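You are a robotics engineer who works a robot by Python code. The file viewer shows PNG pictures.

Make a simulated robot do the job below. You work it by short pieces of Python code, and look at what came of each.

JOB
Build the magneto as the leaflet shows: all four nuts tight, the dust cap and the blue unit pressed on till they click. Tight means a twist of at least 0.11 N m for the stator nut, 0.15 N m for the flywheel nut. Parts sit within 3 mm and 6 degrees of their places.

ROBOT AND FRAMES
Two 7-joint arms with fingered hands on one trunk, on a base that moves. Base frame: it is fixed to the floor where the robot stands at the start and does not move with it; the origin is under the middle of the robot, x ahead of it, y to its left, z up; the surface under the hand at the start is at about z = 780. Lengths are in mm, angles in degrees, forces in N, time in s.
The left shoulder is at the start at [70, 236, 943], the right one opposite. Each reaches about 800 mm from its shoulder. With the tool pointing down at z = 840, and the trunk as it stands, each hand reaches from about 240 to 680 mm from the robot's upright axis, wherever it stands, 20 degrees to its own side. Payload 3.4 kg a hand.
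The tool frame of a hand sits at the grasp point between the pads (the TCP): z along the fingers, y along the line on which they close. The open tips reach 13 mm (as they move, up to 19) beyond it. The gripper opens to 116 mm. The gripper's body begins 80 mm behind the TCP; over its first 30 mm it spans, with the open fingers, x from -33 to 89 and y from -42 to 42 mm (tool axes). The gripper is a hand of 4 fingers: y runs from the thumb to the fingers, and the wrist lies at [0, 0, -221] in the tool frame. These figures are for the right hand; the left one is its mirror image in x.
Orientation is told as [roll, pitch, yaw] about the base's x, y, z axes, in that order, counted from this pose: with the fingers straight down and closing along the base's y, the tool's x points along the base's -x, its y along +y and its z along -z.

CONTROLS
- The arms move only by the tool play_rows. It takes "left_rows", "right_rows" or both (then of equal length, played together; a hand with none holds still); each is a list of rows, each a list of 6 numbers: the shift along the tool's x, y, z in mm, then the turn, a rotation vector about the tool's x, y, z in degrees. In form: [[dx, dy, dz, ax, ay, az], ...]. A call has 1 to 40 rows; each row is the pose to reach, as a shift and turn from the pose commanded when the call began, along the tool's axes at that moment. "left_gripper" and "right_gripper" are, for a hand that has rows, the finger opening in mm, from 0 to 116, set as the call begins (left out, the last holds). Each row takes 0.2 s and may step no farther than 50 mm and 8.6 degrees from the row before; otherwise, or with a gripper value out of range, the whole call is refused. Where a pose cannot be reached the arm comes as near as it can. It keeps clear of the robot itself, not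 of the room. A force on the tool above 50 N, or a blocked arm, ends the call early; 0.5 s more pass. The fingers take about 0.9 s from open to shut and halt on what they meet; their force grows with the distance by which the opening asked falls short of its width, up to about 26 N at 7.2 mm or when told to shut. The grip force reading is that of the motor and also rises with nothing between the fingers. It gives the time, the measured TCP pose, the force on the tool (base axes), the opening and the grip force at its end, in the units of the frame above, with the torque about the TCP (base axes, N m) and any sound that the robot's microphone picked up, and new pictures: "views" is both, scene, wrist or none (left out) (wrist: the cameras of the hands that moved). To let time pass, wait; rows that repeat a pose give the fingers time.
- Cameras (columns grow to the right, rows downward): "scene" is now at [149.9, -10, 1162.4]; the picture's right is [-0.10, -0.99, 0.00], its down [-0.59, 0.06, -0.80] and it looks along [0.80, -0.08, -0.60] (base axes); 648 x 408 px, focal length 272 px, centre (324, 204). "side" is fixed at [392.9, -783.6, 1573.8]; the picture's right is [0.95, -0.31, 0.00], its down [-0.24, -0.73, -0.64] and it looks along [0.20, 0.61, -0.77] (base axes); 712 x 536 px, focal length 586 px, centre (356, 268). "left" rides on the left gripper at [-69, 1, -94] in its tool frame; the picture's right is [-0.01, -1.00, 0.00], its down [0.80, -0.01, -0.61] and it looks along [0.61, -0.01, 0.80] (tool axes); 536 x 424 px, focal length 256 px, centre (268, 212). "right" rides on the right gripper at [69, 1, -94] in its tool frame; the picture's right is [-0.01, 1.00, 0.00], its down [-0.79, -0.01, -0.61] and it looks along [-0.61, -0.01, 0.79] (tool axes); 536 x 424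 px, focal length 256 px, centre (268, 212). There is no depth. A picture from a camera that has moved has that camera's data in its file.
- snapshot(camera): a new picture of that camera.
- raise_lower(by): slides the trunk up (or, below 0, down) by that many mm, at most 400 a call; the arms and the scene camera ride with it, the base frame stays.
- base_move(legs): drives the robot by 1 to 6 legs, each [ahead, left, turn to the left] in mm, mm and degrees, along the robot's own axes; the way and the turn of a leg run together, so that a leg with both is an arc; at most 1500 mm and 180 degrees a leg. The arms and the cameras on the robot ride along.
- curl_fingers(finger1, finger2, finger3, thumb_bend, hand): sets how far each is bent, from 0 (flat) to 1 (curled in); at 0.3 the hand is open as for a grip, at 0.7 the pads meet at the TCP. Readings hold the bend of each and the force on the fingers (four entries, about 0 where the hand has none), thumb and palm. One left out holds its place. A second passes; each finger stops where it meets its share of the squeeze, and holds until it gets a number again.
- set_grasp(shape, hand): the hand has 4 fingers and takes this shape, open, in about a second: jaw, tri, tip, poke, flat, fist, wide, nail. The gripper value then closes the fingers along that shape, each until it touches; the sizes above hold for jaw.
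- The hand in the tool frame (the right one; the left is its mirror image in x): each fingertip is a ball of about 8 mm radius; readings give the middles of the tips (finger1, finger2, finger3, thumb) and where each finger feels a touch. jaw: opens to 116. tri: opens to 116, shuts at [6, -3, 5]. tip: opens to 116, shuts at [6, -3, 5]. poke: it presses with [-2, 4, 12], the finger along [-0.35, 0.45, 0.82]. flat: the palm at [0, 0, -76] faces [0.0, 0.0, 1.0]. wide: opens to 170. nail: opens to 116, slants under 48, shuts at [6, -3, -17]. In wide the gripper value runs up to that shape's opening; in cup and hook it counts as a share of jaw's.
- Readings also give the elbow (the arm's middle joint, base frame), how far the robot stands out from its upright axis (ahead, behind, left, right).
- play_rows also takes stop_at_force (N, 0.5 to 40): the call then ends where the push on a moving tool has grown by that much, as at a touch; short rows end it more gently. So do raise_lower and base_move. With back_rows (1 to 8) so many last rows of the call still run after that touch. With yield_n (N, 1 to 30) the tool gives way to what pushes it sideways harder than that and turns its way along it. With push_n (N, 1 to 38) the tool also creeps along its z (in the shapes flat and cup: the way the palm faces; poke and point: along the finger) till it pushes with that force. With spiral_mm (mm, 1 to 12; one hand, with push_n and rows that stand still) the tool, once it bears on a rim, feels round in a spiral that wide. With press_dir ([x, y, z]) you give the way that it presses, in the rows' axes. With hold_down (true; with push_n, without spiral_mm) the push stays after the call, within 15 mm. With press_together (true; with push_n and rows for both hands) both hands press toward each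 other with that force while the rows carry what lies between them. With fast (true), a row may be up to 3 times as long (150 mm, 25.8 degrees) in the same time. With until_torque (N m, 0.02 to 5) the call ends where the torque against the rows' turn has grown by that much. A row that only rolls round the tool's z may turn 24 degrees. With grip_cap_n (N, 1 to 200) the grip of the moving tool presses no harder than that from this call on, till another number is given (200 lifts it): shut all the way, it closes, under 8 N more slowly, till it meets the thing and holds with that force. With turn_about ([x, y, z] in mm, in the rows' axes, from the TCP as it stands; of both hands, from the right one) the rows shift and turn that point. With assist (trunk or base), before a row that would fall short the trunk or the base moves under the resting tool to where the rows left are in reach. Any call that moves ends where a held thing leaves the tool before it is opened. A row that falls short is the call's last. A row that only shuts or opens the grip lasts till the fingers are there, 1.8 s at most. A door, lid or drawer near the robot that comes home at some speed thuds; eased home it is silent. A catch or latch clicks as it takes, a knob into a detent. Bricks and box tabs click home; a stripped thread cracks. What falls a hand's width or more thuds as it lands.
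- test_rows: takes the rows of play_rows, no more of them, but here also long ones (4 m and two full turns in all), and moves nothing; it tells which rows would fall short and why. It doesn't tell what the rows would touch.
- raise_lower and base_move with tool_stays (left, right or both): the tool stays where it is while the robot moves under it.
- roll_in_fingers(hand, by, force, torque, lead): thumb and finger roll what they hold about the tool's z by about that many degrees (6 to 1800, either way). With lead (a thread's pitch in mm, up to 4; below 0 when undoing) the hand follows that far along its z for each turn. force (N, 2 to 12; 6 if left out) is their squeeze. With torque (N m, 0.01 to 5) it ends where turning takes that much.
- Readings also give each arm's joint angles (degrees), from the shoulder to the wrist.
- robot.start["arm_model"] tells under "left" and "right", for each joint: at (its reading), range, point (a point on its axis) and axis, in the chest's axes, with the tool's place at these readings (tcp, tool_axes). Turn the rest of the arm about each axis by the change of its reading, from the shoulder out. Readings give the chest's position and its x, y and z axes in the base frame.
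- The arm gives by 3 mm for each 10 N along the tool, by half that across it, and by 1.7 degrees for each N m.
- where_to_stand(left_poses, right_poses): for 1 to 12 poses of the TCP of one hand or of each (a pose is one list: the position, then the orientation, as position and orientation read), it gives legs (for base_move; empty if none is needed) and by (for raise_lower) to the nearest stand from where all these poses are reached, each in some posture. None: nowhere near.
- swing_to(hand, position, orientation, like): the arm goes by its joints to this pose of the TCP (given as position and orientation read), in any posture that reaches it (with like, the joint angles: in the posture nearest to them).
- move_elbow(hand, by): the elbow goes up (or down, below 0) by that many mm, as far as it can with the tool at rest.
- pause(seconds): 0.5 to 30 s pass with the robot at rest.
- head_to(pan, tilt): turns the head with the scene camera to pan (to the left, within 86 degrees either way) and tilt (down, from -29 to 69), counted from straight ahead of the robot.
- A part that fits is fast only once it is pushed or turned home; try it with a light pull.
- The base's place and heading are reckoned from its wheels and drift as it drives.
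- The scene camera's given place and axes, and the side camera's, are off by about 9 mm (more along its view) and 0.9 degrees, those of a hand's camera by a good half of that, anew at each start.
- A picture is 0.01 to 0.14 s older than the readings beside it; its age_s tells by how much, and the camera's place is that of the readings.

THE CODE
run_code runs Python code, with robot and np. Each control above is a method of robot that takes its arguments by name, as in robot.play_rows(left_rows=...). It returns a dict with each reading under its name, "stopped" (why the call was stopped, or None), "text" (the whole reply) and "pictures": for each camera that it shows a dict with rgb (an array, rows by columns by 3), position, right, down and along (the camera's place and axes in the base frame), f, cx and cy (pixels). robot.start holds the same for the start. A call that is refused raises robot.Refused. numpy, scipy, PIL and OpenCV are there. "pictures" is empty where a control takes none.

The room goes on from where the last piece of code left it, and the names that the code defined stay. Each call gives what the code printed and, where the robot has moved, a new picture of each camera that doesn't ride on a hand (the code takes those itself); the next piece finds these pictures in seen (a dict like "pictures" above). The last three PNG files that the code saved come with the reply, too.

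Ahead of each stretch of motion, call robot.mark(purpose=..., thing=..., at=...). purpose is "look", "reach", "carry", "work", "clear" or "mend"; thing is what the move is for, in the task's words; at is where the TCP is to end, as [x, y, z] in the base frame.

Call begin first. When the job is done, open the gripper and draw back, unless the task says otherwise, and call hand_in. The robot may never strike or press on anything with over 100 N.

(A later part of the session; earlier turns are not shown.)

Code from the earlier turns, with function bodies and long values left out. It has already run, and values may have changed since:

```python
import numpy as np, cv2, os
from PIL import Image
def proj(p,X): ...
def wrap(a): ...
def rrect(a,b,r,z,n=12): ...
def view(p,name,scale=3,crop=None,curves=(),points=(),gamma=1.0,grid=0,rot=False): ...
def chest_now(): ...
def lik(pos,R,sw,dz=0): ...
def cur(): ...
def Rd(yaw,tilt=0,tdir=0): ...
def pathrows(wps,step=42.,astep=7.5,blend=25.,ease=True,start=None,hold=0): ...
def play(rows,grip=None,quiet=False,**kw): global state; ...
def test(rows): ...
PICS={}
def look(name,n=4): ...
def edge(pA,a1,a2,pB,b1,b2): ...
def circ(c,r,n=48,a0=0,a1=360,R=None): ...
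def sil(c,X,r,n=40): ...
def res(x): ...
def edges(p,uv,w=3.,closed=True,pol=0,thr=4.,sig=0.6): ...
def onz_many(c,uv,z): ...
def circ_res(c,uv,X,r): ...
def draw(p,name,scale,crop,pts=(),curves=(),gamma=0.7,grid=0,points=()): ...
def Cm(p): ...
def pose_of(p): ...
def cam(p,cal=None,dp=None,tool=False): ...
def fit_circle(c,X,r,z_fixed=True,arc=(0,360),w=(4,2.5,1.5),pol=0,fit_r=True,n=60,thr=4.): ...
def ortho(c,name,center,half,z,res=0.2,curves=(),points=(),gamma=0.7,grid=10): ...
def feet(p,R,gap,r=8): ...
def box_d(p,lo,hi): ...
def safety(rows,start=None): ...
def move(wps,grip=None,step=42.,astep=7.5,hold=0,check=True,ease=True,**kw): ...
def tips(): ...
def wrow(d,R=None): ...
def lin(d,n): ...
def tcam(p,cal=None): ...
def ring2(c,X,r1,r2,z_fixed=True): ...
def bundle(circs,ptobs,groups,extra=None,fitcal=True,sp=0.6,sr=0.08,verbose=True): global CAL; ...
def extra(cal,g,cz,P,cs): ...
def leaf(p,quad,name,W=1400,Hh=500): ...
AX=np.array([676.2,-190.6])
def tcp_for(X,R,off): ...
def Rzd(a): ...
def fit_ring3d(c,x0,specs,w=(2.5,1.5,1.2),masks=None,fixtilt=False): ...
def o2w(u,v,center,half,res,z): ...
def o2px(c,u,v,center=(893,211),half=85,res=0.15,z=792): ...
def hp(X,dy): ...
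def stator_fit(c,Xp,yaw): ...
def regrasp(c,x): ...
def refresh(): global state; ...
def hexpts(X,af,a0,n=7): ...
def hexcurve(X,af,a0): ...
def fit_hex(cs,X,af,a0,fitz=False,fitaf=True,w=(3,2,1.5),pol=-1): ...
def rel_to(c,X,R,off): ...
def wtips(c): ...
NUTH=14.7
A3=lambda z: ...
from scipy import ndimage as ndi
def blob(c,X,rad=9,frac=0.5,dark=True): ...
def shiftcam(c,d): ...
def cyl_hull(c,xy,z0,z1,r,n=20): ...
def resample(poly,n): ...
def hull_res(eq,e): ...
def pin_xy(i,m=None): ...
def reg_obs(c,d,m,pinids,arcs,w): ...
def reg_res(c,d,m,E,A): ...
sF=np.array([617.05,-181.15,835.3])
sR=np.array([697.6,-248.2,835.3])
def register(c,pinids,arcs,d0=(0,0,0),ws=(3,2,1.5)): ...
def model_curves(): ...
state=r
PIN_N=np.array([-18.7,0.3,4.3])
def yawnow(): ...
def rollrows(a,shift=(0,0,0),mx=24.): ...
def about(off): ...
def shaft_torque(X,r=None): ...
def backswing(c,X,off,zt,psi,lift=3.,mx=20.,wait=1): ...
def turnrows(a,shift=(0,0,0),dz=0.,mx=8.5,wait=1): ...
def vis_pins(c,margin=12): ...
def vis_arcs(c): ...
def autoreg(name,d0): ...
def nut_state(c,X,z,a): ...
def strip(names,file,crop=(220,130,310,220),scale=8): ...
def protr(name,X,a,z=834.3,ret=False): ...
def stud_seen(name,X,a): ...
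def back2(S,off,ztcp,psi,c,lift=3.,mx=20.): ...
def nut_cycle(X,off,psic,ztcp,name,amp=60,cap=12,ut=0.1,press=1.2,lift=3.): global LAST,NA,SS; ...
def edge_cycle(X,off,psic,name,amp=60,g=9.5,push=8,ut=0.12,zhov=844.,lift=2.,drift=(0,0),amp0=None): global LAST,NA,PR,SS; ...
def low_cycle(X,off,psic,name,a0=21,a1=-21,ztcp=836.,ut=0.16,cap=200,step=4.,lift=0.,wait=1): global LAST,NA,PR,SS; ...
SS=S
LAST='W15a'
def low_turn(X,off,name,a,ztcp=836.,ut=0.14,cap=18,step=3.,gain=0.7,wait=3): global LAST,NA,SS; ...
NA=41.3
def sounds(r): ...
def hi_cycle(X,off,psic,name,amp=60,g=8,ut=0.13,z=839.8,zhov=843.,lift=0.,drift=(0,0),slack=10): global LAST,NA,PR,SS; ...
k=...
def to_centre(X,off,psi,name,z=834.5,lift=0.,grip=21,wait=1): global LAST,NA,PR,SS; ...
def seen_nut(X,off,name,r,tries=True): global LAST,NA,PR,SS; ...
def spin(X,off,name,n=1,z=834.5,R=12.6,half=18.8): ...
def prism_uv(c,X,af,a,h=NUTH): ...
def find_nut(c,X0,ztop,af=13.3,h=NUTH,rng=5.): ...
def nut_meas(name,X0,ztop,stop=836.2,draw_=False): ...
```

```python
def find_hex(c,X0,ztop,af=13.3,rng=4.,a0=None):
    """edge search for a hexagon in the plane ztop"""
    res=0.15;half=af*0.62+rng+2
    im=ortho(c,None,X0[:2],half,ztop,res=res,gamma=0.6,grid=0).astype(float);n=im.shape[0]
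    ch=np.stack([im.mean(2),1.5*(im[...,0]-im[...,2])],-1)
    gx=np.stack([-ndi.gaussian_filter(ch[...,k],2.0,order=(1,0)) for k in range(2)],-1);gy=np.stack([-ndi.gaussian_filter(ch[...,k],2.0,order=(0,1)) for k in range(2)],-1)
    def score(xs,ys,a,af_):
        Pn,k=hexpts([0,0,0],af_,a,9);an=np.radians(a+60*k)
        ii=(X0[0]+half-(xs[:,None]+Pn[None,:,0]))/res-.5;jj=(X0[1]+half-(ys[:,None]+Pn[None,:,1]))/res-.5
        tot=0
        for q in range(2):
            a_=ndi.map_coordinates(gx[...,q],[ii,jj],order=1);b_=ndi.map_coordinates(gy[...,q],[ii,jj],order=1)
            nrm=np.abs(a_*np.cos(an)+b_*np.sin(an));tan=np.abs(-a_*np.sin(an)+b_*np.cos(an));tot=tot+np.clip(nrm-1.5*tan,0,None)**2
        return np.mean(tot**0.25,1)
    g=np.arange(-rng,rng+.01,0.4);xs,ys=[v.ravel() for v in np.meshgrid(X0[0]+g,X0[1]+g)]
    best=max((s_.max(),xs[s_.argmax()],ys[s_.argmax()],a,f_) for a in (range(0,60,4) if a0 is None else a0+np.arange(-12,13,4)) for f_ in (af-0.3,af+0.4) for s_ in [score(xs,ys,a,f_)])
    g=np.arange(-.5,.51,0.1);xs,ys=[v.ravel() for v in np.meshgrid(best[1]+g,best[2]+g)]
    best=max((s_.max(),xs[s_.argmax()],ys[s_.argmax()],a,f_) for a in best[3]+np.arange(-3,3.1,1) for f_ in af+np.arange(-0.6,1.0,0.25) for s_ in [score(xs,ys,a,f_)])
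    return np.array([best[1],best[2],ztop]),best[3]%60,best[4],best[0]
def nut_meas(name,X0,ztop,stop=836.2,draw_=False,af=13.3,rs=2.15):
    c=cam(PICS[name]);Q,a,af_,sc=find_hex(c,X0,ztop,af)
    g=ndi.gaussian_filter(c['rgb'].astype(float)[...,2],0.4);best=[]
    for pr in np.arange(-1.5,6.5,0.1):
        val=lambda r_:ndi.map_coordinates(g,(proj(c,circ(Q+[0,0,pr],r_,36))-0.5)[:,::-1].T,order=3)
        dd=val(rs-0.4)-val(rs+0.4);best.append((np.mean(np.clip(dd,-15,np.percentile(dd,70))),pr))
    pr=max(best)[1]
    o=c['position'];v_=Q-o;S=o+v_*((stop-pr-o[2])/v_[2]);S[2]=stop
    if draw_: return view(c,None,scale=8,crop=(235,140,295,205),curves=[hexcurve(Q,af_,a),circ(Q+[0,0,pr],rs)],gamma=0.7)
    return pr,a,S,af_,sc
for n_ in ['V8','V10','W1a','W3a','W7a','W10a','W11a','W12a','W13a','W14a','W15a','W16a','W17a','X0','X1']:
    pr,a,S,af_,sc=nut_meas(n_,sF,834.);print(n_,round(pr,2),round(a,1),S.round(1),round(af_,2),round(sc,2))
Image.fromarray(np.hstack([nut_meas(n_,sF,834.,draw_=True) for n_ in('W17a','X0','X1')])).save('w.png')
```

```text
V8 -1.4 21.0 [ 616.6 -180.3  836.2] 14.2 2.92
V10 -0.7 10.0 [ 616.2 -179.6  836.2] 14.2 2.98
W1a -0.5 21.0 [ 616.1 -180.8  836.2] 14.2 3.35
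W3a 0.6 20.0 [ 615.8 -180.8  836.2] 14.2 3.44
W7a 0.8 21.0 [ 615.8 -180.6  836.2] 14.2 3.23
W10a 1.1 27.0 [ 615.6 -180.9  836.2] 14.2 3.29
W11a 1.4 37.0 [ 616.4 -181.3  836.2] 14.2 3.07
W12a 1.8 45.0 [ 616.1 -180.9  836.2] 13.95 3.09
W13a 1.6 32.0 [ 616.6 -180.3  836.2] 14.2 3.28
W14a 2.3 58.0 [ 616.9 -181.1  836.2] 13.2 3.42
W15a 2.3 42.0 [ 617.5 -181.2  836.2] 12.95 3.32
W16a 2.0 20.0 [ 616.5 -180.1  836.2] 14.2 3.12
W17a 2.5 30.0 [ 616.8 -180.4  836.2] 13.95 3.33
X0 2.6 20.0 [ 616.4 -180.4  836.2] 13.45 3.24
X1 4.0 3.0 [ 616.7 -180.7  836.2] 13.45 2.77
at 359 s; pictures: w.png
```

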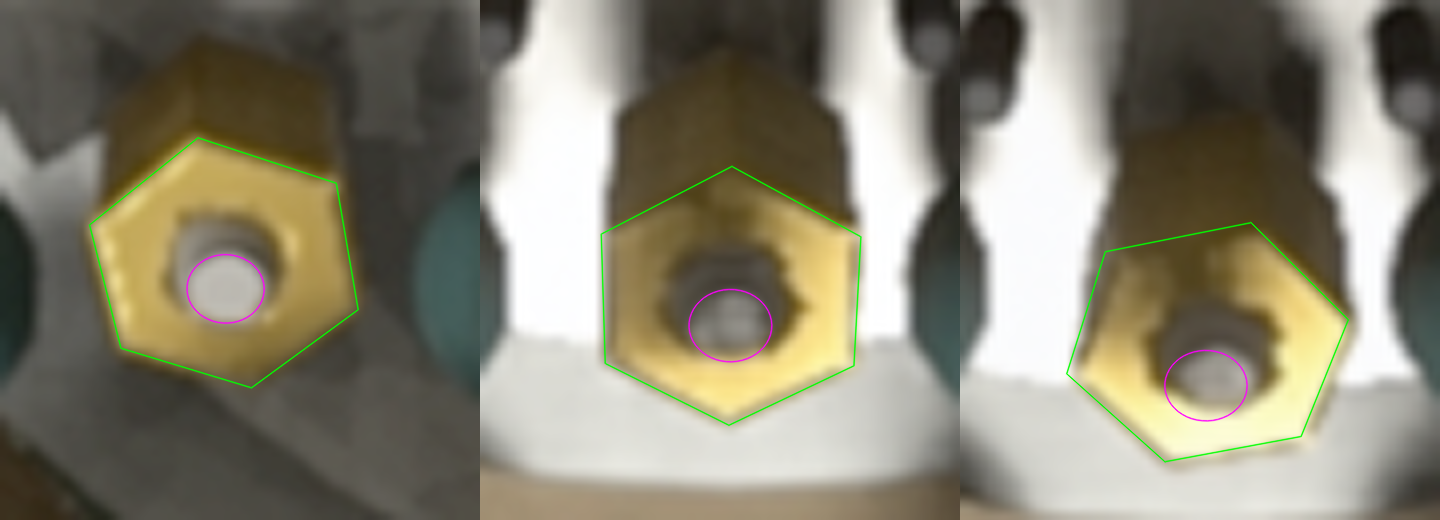

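```python
def seen_nut(X,off,name,r,stop=836.2):
    global NA,SS,LAST,PR
    look(name);LAST=name;c=cam(PICS[name])
    pr,a_,S,af_,sc=nut_meas(name,X,stop-PR,stop);pw=c['tcp']+c['R']@off
    a_old=NA;PR,NA=pr,a_
    if np.hypot(*(np.array(X)-S)[:2])<4.5: SS=S
    print(name,'t %.1f yaw %.1f z %.1f pinch-stud'%(state['clock'],yawnow(),c['tcp'][2]),(pw-S)[:2].round(1),'protr %.2f flats %.1f (was %.1f) af %.1f sc %.1f'%(PR,NA,a_old,af_,sc),'F',state['left_ft_force'],state['left_finger forces'],r['stopped']);sounds(r)
    return r
PR=2.9;NA=2.;SS=np.array([616.6,-180.6,836.2])
r=spin(sF,PIN_N,'X2',n=2,z=834.8)
strip(['X0','X1','X2'],'w.png',scale=8,crop=(235,140,295,205))
```

```text
X2 t 364.0 yaw -9.8 z 835.8 pinch-stud [-2.7 -0.2] protr 3.40 flats 3.0 (was 2.0) af 14.0 sc 3.0 F [-0.3, -0.5, -0.1] [0.1, 0.0, 0.0, 0.0, 0.1, 0.0] None
at 364 s; pictures: scene, side, w.png
```

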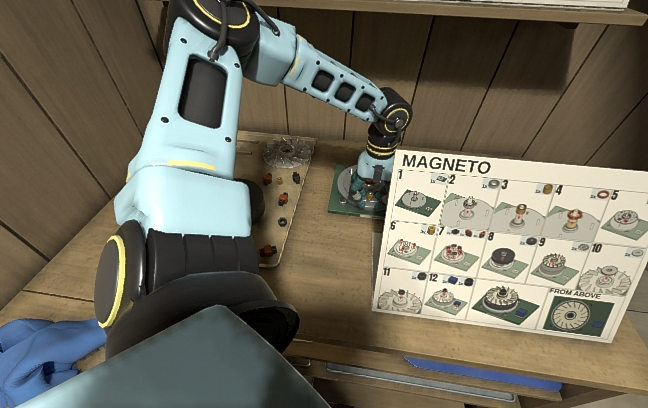

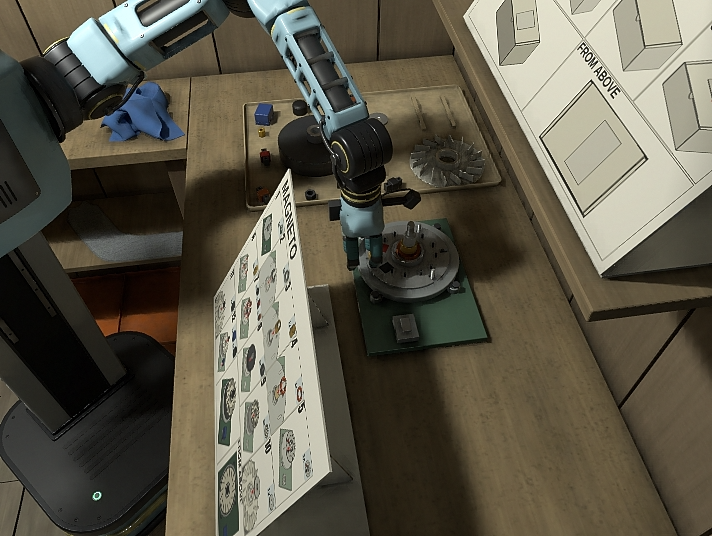

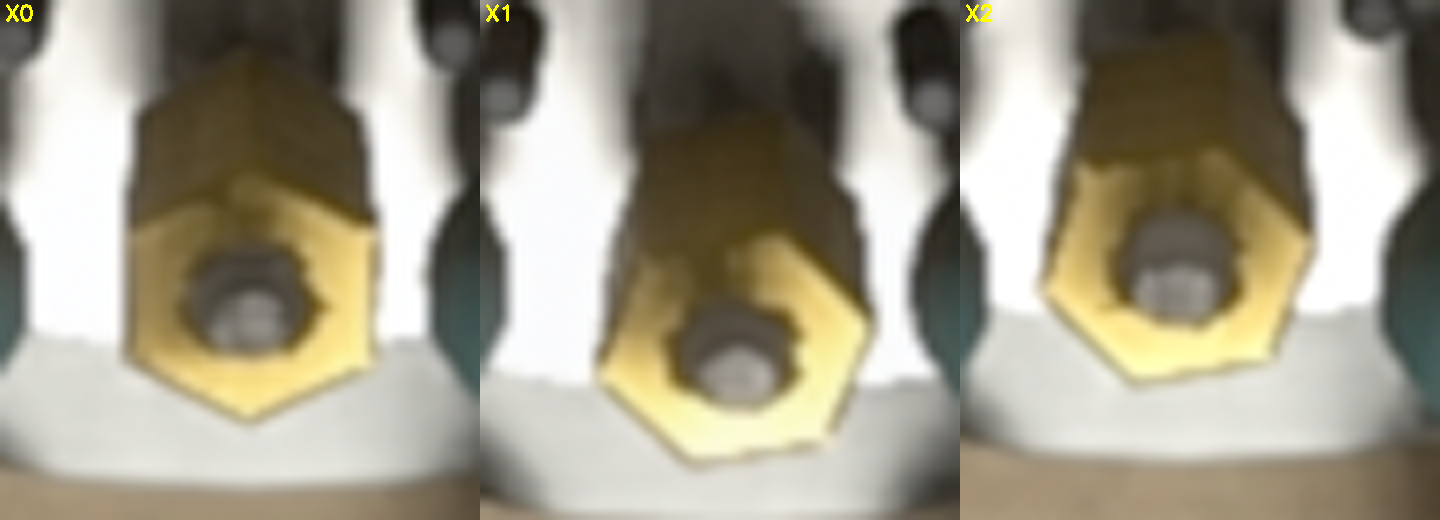

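```python
r=spin(sF,PIN_N,'X3',n=2,z=834.8,R=12.3)
strip(['X1','X2','X3'],'w.png',scale=8,crop=(235,140,295,205))
```

```text
X3 t 368.9 yaw -9.9 z 834.4 pinch-stud [0.6 0. ] protr 3.00 flats 57.0 (was 3.0) af 13.0 sc 2.7 F [0.4, -0.6, -1.0] [0.1, 0.0, 0.1, 0.0, 0.0, 0.0] None
at 369 s; pictures: scene, side, w.png
```

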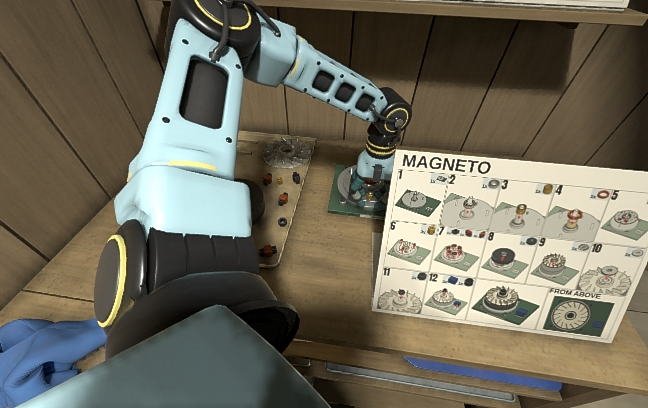

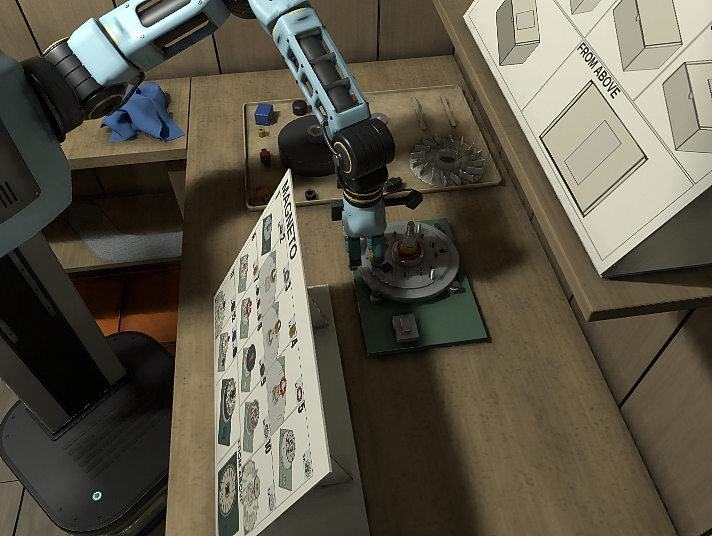

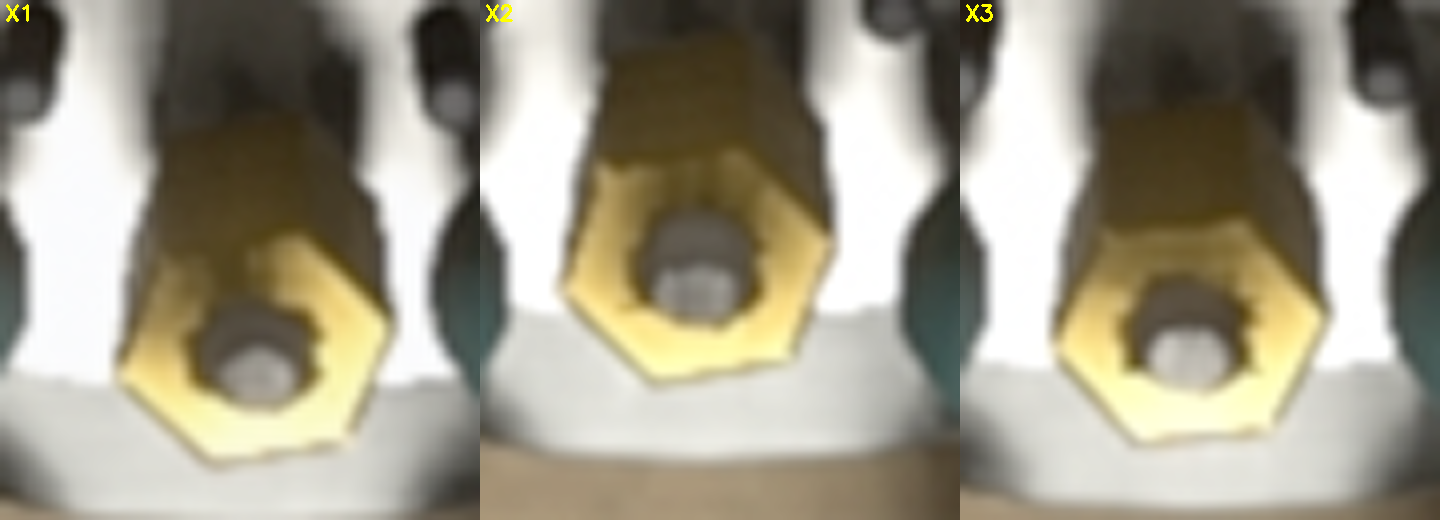

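```python
def tighten(X,off,name,a,ztcp=836.,ut=0.15,cap=18,step=2.5,gain=0.8,wait=3,grip=0,bias=0.):
    global NA,SS,LAST
    c=cam(PICS[LAST]);pw=c['tcp']+c['R']@off;t0=state['clock'];a_=NA
    s_=c['R'].T@np.r_[(SS-pw)[:2]*gain,(ztcp-c['tcp'][2])*0.8]+[bias,0,0];y0=yawnow()
    rows=turnrows(a,s_,0,mx=step,wait=wait);rows+=[rows[-1]]*3
    r=play(rows,grip=grip,grip_cap_n=cap,turn_about=about(off),until_torque=ut,quiet=True);sounds(r)
    look(name);LAST=name;c=cam(PICS[LAST]);ex=(a_-((y0-yawnow()+180)%360-180))%60
    Q,NA,af_,sc=find_hex(c,SS,SS[2]-PR,rng=2.)
    print('turn t %.1f yaw %.1f z %.1f torque %.3f'%(state['clock']-t0,yawnow(),c['tcp'][2],shaft_torque(c['tcp']+c['R']@off)),'flats %.1f -> %.1f (if followed %.1f)'%(a_,NA,ex),'F',state['left_ft_force'],state.get('left_mean force'),'M',state['left_moment'],state['left_finger forces'],tips()[[0,3]].tolist(),state.get('left_touch'),r['stopped'])
    return r
PR=3.1
r=to_centre(sF,PIN_N,19.,'X4',z=838.,lift=-2.,grip=19,wait=0)
r=tighten(sF,PIN_N,'X5',32,ztcp=835.8,bias=0.4)
strip(['X3','X4','X5'],'w.png',scale=5)
```

```text
X4 t 370.3 yaw 18.9 z 837.7 pinch-stud [ 0.7 -1. ] protr 2.80 flats 55.0 (was 57.0) af 13.7 sc 2.9 F [0.1, -0.7, 0.2] [0.0, 0.0, 0.0, 0.1, 0.6, 0.0] None
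turn t 4.3 yaw -12.9 z 836.6 torque 0.065 flats 55.0 -> 28.0 (if followed 23.2) F [0.8, 0.1, 1.2] [0.26, 0.12, 1.14] M [-0.01, -0.01, 0.07] [16.8, 0.0, 0.1, 0.1, 16.7, 0.1] [[-19.1, 11.5, 3.6], [-18.6, -13.2, 3.6]] [[-20.0, 7.0, 4.9], None, None, [-17.0, -8.2, 3.2]] None
at 375 s; pictures: scene, side, w.png
```

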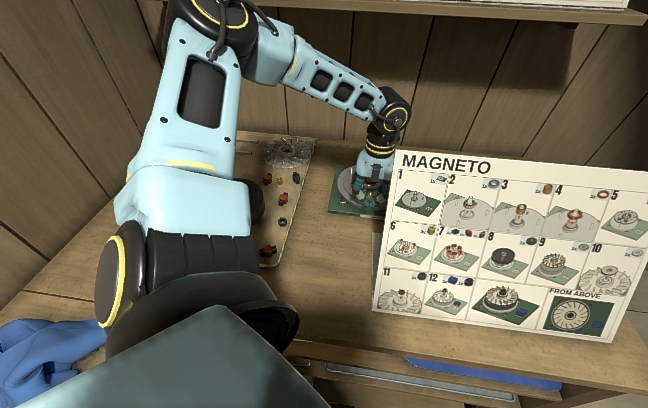

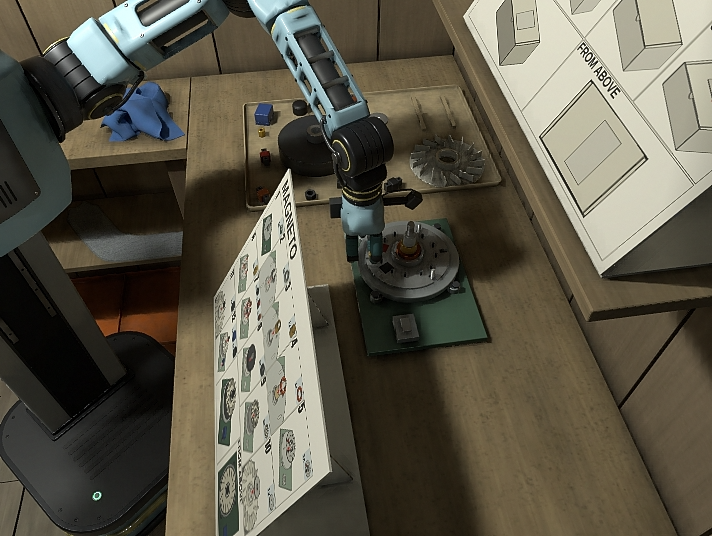

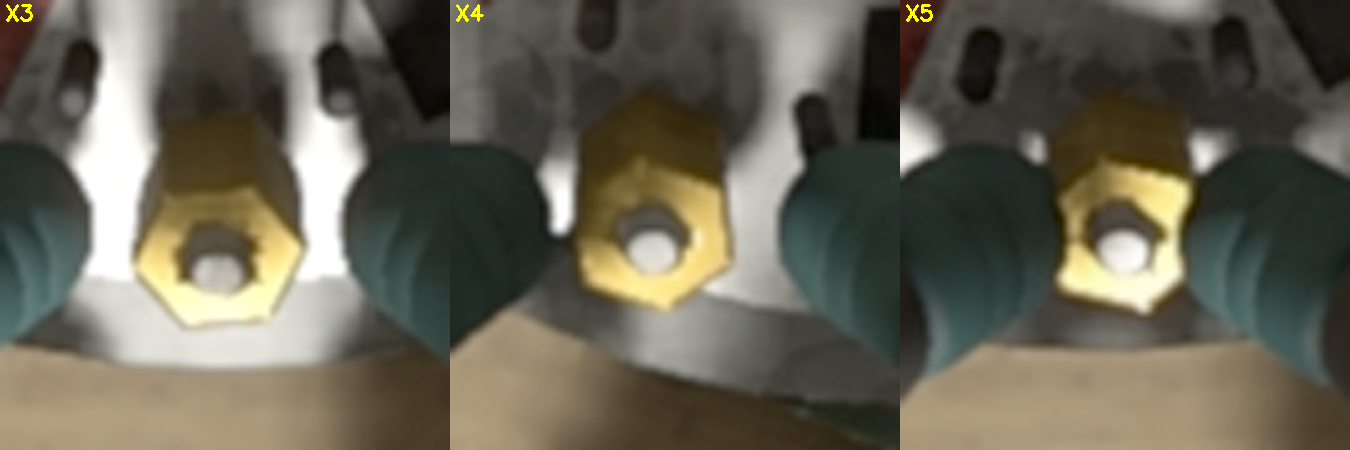

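```python
def turn_on(off,name,a,ut,step=2.5,dz=0.):
    global NA,LAST
    t0=state['clock'];a_=NA;y0=yawnow()
    rows=turnrows(a,(0,0,0),dz,mx=step,wait=0);rows+=[rows[-1]]*4
    r=play(rows,turn_about=about(off),until_torque=ut,quiet=True);sounds(r)
    look(name);LAST=name;c=cam(PICS[LAST]);ex=(a_-((y0-yawnow()+180)%360-180))%60
    Q,NA,af_,sc=find_hex(c,SS,SS[2]-PR,rng=2.,af=NAF)
    print('turn t %.1f yaw %.1f z %.1f torque %.3f'%(state['clock']-t0,yawnow(),c['tcp'][2],shaft_torque(c['tcp']+c['R']@off)),'flats %.1f -> %.1f (if followed %.1f)'%(a_,NA,ex),'F',state['left_ft_force'],state.get('left_mean force'),'M',state['left_moment'],state['left_finger forces'],tips()[[0,3]].tolist(),state.get('left_touch'),r['stopped'])
    return r
NAF=13.3
r=turn_on(PIN_N,'X6',18,0.1)
strip(['X4','X5','X6'],'w.png',scale=5)
```

```text
turn t 3.8 yaw -30.6 z 837.6 torque 0.192 flats 28.0 -> 16.0 (if followed 10.3) F [-2.3, -0.5, 0.1] [-2.4, -0.61, 0.15] M [-0.01, 0.04, 0.16] [18.6, 0.0, 0.0, 0.0, 18.4, 0.1] [[-18.7, 11.0, 4.2], [-19.5, -14.5, 3.3]] [[-19.8, 6.5, 4.0], None, None, [-17.1, -9.3, 4.0]] None
at 378 s; pictures: scene, side, w.png
```

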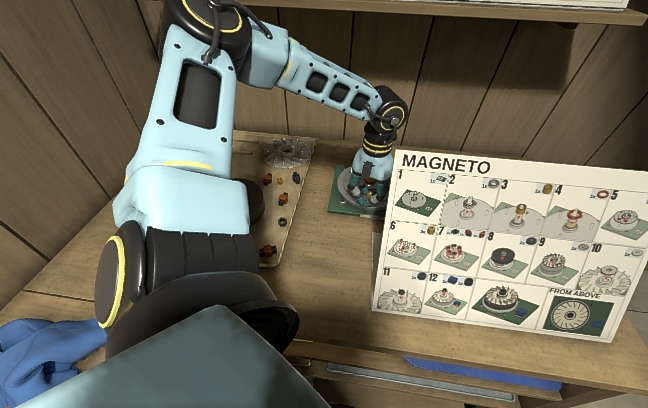

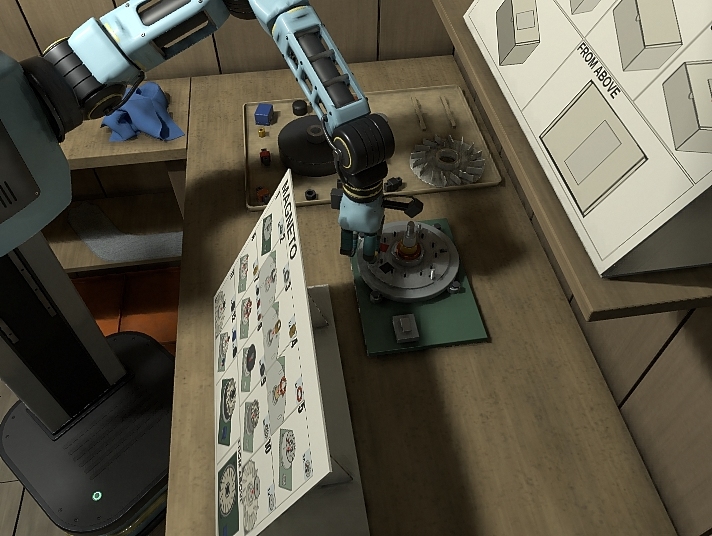

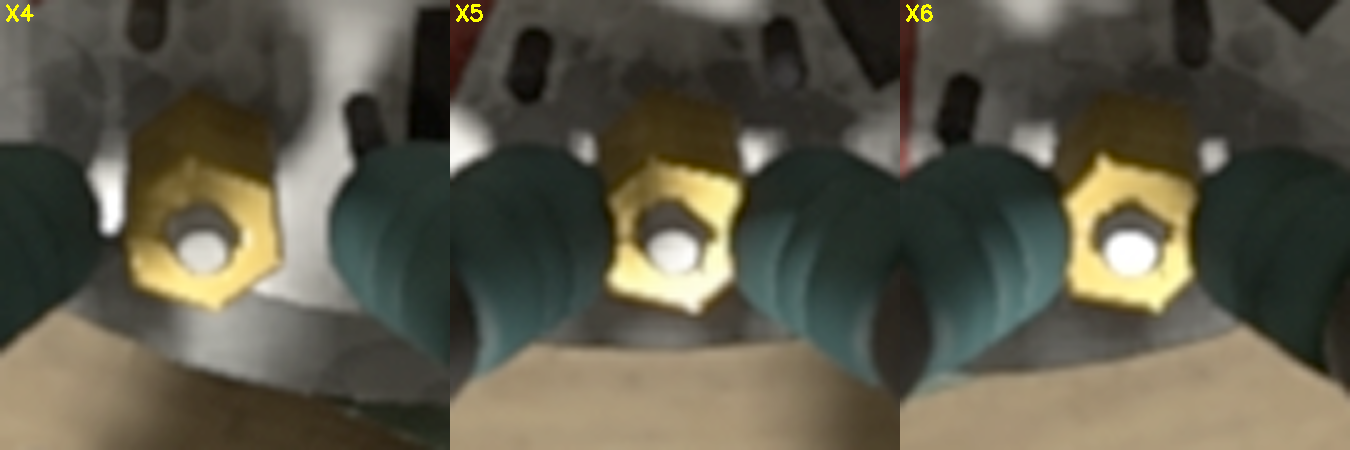

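```python
nutA=np.array([515.0,251.1,798.2])
RA=Rd(81)
gA=tcp_for([nutA[0],nutA[1],794.8],RA,PIN_N)
p0,Ra=cur()
wps=[(p0+[-1,0,30],Ra,20),(np.array([575,-70,895.]),Rd(-2),42),(np.array([522,175,872.]),Rd(68),42),(gA+[0,0,45],Rd(79),36),(gA+[0,0,20],RA,16)]
rows=pathrows(wps);print(len(rows),safety(rows),test(rows))
robot.mark(purpose='clear',thing='brass stator nut',at=[float(v) for v in p0+[0,0,30]])
r=play([[0.]*6]*2,grip=24,quiet=True);print(state['left_finger forces'],state['left_ft_force'])
rows=pathrows(wps)
robot.mark(purpose='reach',thing='second brass stator nut',at=[float(v) for v in gA])
r=play(rows+[rows[-1]])
look('Y0');c=cam(PICS['Y0'])
Q,a,af_,sc=find_hex(c,nutA,798.2);print(Q,a,af_,sc,c['tcp']+c['R']@PIN_N)
view(c,'y0.png',scale=2,curves=[hexcurve(Q,af_,a)],gamma=0.7)
```

```text
20 (100, 27) every row is in reach
[0.1, 0.1, 0.1, 0.0, 0.1, 0.0] [-0.1, -0.6, 0.3]
stopped: None | clock 384.6 | position [512.5, 233.3, 817.3] | orientation [-0.2, 0.3, 80.8] | ft_force [-0.1, -0.6, -0.3] | moment [0.03, -0.01, 0.02] | finger_gap 26.4 | grasp_force 0.1 | joint angles [-58.6, 16.8, 82.5, 124.5, -113.9, 108.0, 8.8] | elbow [225.4, 295.4, 954.8]
    left joints allow a turn about the tool's z of : [180.0, -160.0]
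[514.6 251.1 798.2] 49.0 14.200000000000001 2.7725409341220484 [515.03 251.05 813.53]
at 385 s; pictures: scene, side, y0.png
```

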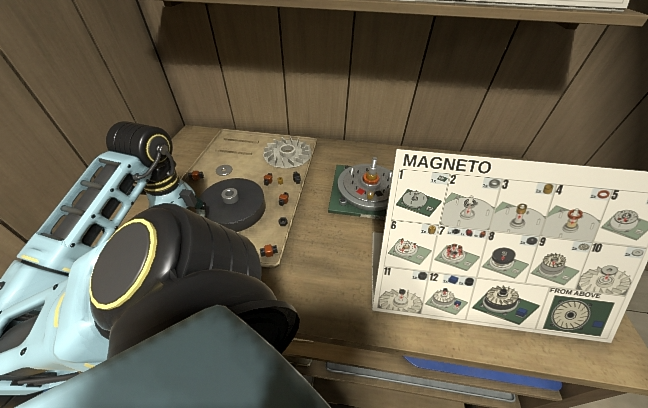

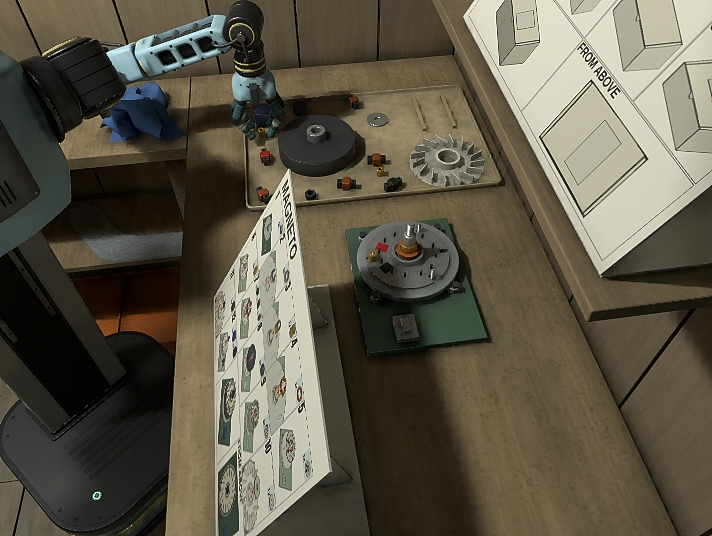

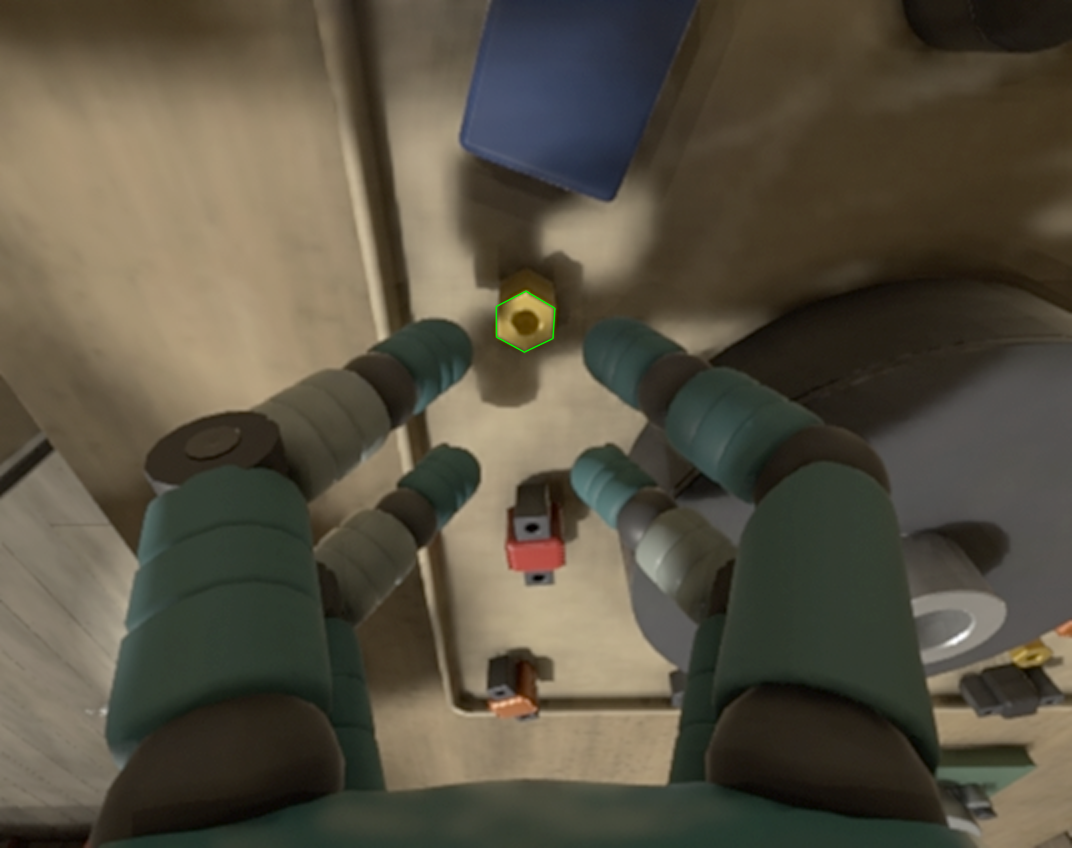

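```python
ct=cam(PICS['Y0'],tool=True)
def onx(c,u,v,x):
    d_=c['along']+c['right']*(u-c['cx'])/c['f']+c['down']*(v-c['cy'])/c['f'];return c['position']+d_*(x-c['position'][0])/d_[0]
for nm,(u,v),x_ in (('tip',(445,352),-18.8),('dist',(385,388),-18.8),('midface',(214,441),-30),('mid',(225,468),-18.8),('ttip',(611,352),-18.8),('tdist',(670,388),-18.8),('tmid',(822,475),-18.8),('fdist',(420,507),19),('fmid',(335,597),19),('tbase',(830,790),-18.8),('base',(220,790),-18.8)):
    print(nm,onx(ct,u/2,v/2,x_).round(1))
print(tips())
o=fit_circle(c,[614,162,822.],77,arc=(60,150),w=(6,3,2),fit_r=True);print(o[0],o[1],len(o[2]),o[3])
view(c,'y0.png',scale=3,crop=(270,100,536,380),curves=[circ([614,162,822.],79,90),circ([614,162,783.5],79,90),circ([614,162,842.],18)],gamma=0.6,grid=20)
```

```text
tip [-18.8  18.6   4.9]
dist [-18.8  28.7  -9.8]
midface [-30.   43.5 -40.5]
mid [-18.8  49.2 -33.6]
ttip [-18.8 -18.6   4.9]
tdist [-18.8 -28.6  -9.8]
tmid [-18.8 -47.6 -35.6]
fdist [19.  27.2 -6.2]
fmid [ 19.   40.6 -32. ]
tbase [-18.8 -28.4 -78.9]
base [-18.8  28.6 -78.4]
[[-19.3  19.8   3.8]
 [ 19.3  20.3   3.5]
 [ 18.3 -19.4   3.7]
 [-19.2 -20.2   4.8]]
[614. 162. 822.] 77 4 9
at 385 s; pictures: y0.png
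```

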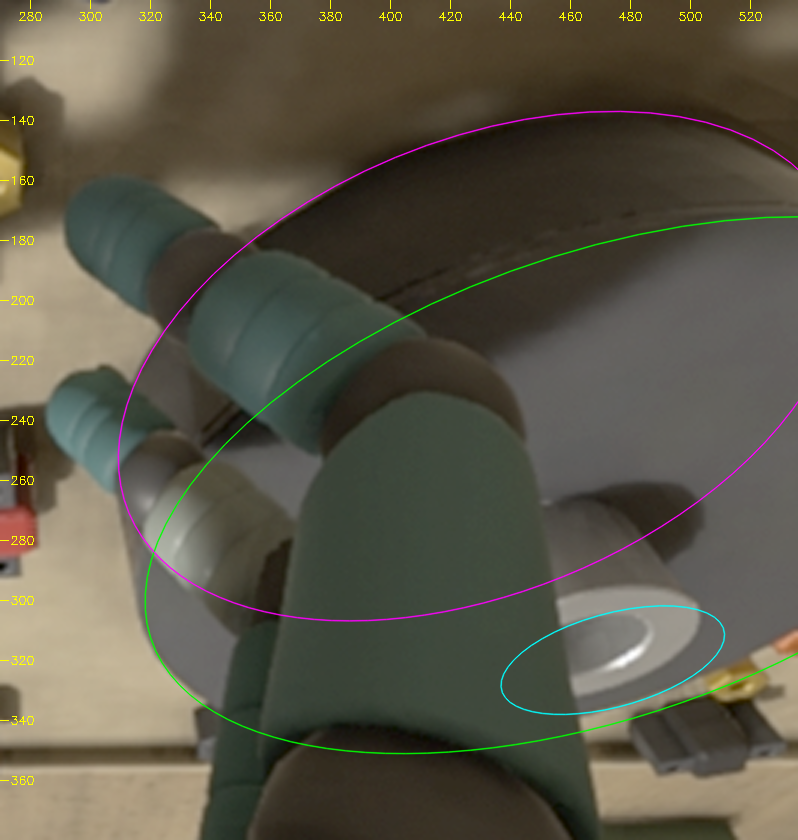

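```python
def go_pinch(X,R,off,name,up=9.,gap=None):
    c=cam(PICS[LAST]);g=rel_to(c,X,R,off)
    r=move([(g+[0,0,up],R,8),(g,R,4.5)],grip=gap,stop_at_force=4,hold=1)
    look(name);return r
LAST='Y0'
RA=Rd(79.5,19,259.5)
r=go_pinch([514.6,251.1,794.8],RA,PIN_N,'Y1',gap=23);LAST='Y1';c=cam(PICS[LAST])
Q,a,af_,sc=find_hex(c,nutA,798.2);pw=c['tcp']+c['R']@PIN_N;print(Q,a,af_,sc,pw,state['left_finger forces'])
view(c,'y1.png',scale=3,crop=(130,80,430,320),curves=[hexcurve(Q,af_,a)],gamma=0.7)
```

```text
stopped: None | clock 386.1 | position [512.5, 235.4, 804.9] | orientation [-0.3, 19.2, 79.5] | ft_force [-1.1, -0.6, 0.7] | moment [-0.01, -0.05, -0.01] | finger_gap 22.6 | grasp_force 0.0 | joint angles [-54.3, 16.4, 85.7, 110.0, -100.8, 108.5, -2.7] | elbow [230.8, 291.2, 940.7]
    left_touch : [None, None, None, [-23.2, -20.2, 14.6]]
    left joints allow a turn about the tool's z of : [170.0, -170.0]
[515.5 250.5 798.2] 51.0 14.200000000000001 2.1227881340994146 [515.51 250.86 794.72] [0.0, 0.0, 0.0, 0.0, 1.2, 0.0]
at 386 s; pictures: scene, side, y1.png
```

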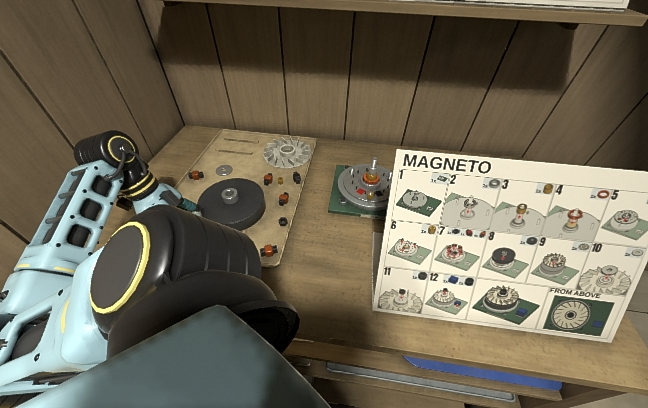

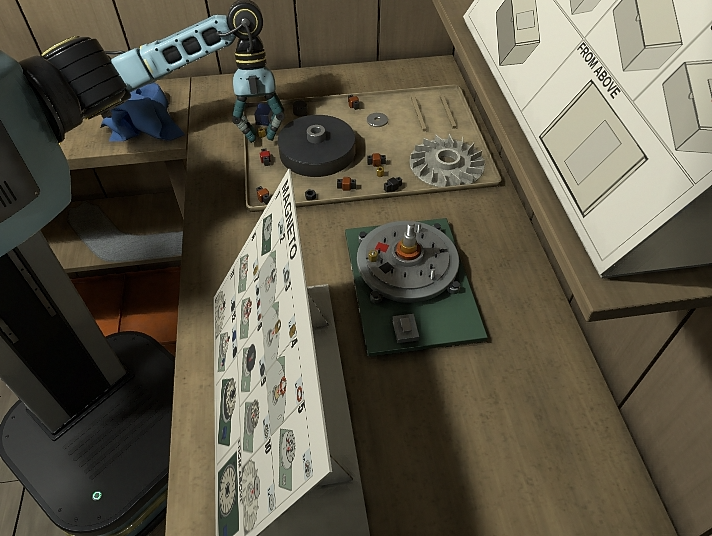

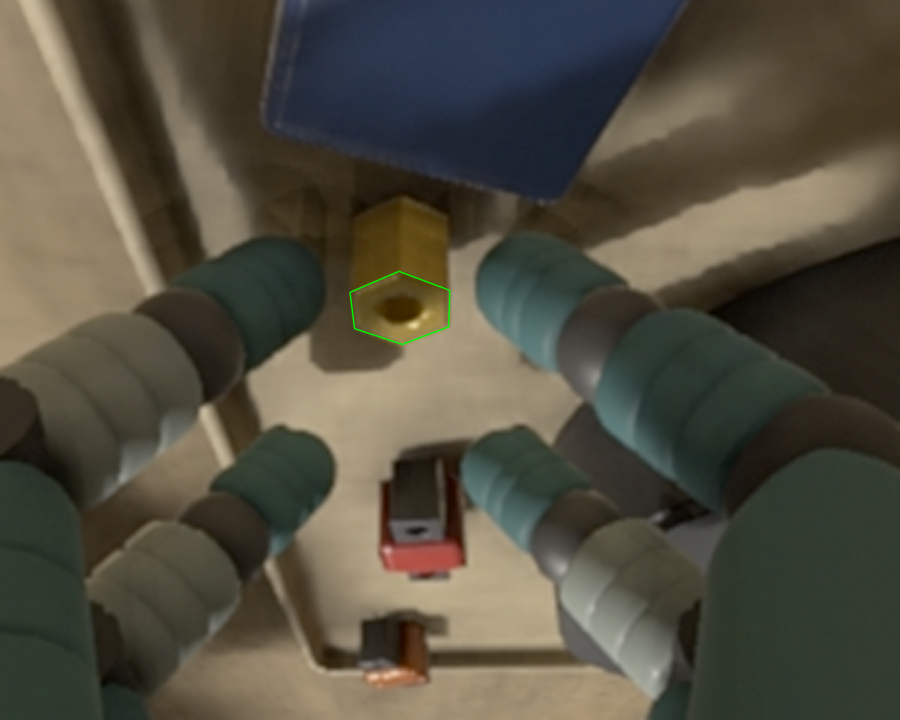

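```python
row=wrow([0,-0.3,0.2])
r=play([row]*4,grip=0,grip_cap_n=14)
print(tips(),state['left_finger forces'])
look('Y2');LAST='Y2';c=cam(PICS[LAST]);Q,a,af_,sc=find_hex(c,nutA,798.2,rng=3);pw=c['tcp']+c['R']@PIN_N;print(Q,a,af_,sc,pw)
nb=c['R'].T@(Q-[0,0,NUTH]-c['tcp']);print(nb)
view(c,'y2.png',scale=5,crop=(200,120,330,230),curves=[hexcurve(Q,13.3,a),hexcurve(Q-[0,0,NUTH],13.3,a)],gamma=0.7)
RR=Rd(88,19,268)
hov=tcp_for(sR+[0,0,10],RR,nb);print(hov)
p0,Ra=cur()
wps=[(p0+[0,0,28],Ra,14),(p0+[10,-25,70],Ra,32),(np.array([640,-70,925.]),Rd(84,19,264),44),(np.array([700,-255,925.]),RR,40),(hov+[0,0,20],RR,25),(hov,RR,12)]
rows=pathrows(wps);print(len(rows),safety(rows),test(rows))
```

```text
stopped: None | clock 387.9 | position [512.2, 233.6, 805.2] | orientation [-0.1, 19.0, 79.5] | ft_force [-0.9, -1.0, 1.0] | moment [-0.01, 0.04, 0.02] | finger_gap 6.2 | grasp_force 6.3 | joint angles [-54.3, 16.5, 85.5, 110.2, -100.9, 108.5, -2.5] | elbow [230.8, 291.2, 940.7]
    left_mean force : [-0.06, 0.06, 0.85]
    left_touch : [[-19.6, 9.0, 5.0], None, None, [-19.0, -5.9, 3.6]]
    right_mean force : [0.04, 0.05, -0.11]
    left joints allow a turn about the tool's z of : [170.0, -170.0]
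[[-19.4  14.6   4. ]
 [ 18.9   6.    3.1]
 [ 19.4  -6.2   4.1]
 [-19.2 -10.8   4.1]] [7.0, 0.0, 0.0, 0.0, 6.5, 0.1]
[513.6 250.2 798.2] 49.0 13.450000000000001 2.0940524547592183 [514.98 249.95 794.47]
[-22.27   1.71  14.68]
[ 698.74 -264.53  866.43]
20 (10, 82) every row is in reach
at 388 s; pictures: scene, side, y2.png
```

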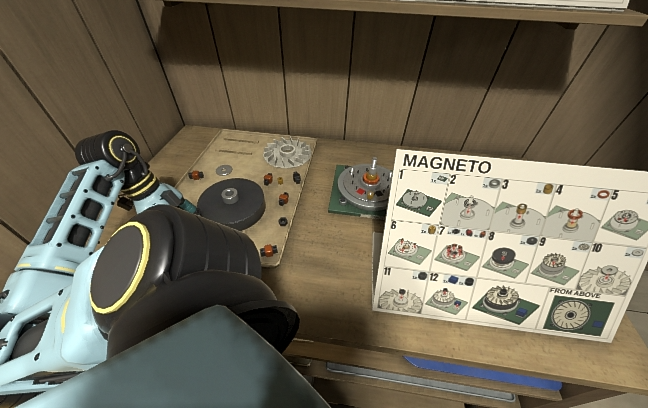

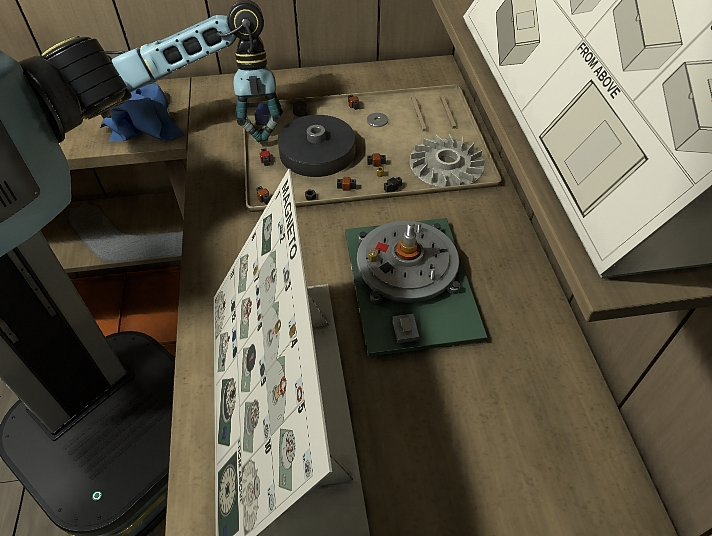

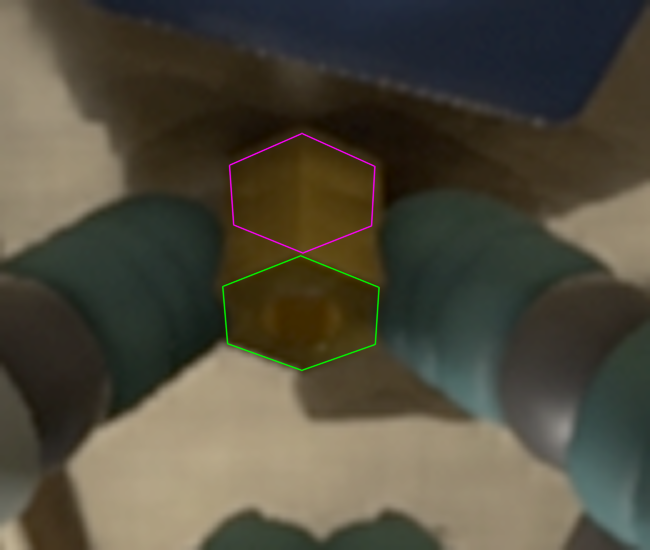

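```python
wps=[(p0+[0,0,28],Ra,14),(p0+[8,-25,70],Ra,32),(np.array([590,-70,897.]),Rd(84,19,264),44),(np.array([618,-235,897.]),RR,42),(np.array([660,-272,890.]),RR,36),(hov+[-6,-2,14],RR,28),(hov,RR,12)]
rows=pathrows(wps);print(len(rows),safety(rows),test(rows))
robot.mark(purpose='carry',thing='second brass stator nut',at=[float(v) for v in hov-[0,0,26]])
if 'short' not in test(rows) and min(safety(rows))>5:
    r=play(rows+[rows[-1]])
    print(tips(),state['left_finger forces'])
    look('Y3');LAST='Y3';c,d=autoreg('Y3',np.array([0,0,-1.5]))
    nbw=c['tcp']+c['R']@nb;print(nbw,sR)
    view(c,'y3.png',scale=4,crop=(100,30,440,250),curves=[hexcurve(nbw,13.3,yawnow()+90),circ(sR,2.2),circ(sR-[0,0,19.1],2.8),hexcurve(nbw+[0,0,NUTH],13.3,yawnow()+90)]+model_curves(),gamma=0.7)
```

```text
20 (51, 18) every row is in reach
stopped: None | clock 392.6 | position [699.5, -265.0, 863.6] | orientation [0.1, 19.1, 87.9] | ft_force [-0.4, -1.0, -0.2] | moment [0.0, 0.01, 0.01] | finger_gap 5.4 | grasp_force 6.4 | joint angles [-60.3, 124.9, 35.2, 64.6, -47.5, 57.2, 47.3] | elbow [514.9, 36.1, 1156.8]
    left_touch : [[-18.7, 8.0, 4.2], None, None, [-18.7, -5.7, 5.2]]
    left joints allow a turn about the tool's z of : [220.0, -140.0]
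[[-19.4  14.6   4. ]
 [ 18.9   6.    3.1]
 [ 19.4  -6.2   4.1]
 [-18.6 -12.    4.3]] [5.9, 0.1, 0.2, 0.0, 5.9, 0.0]
reg [ 0.75  1.22 -0.28] med 0.37 n [7, 6, 6] 16
[ 698.9  -247.41  842.06] [ 697.6 -248.2  835.3]
at 393 s; pictures: scene, side, y3.png
```

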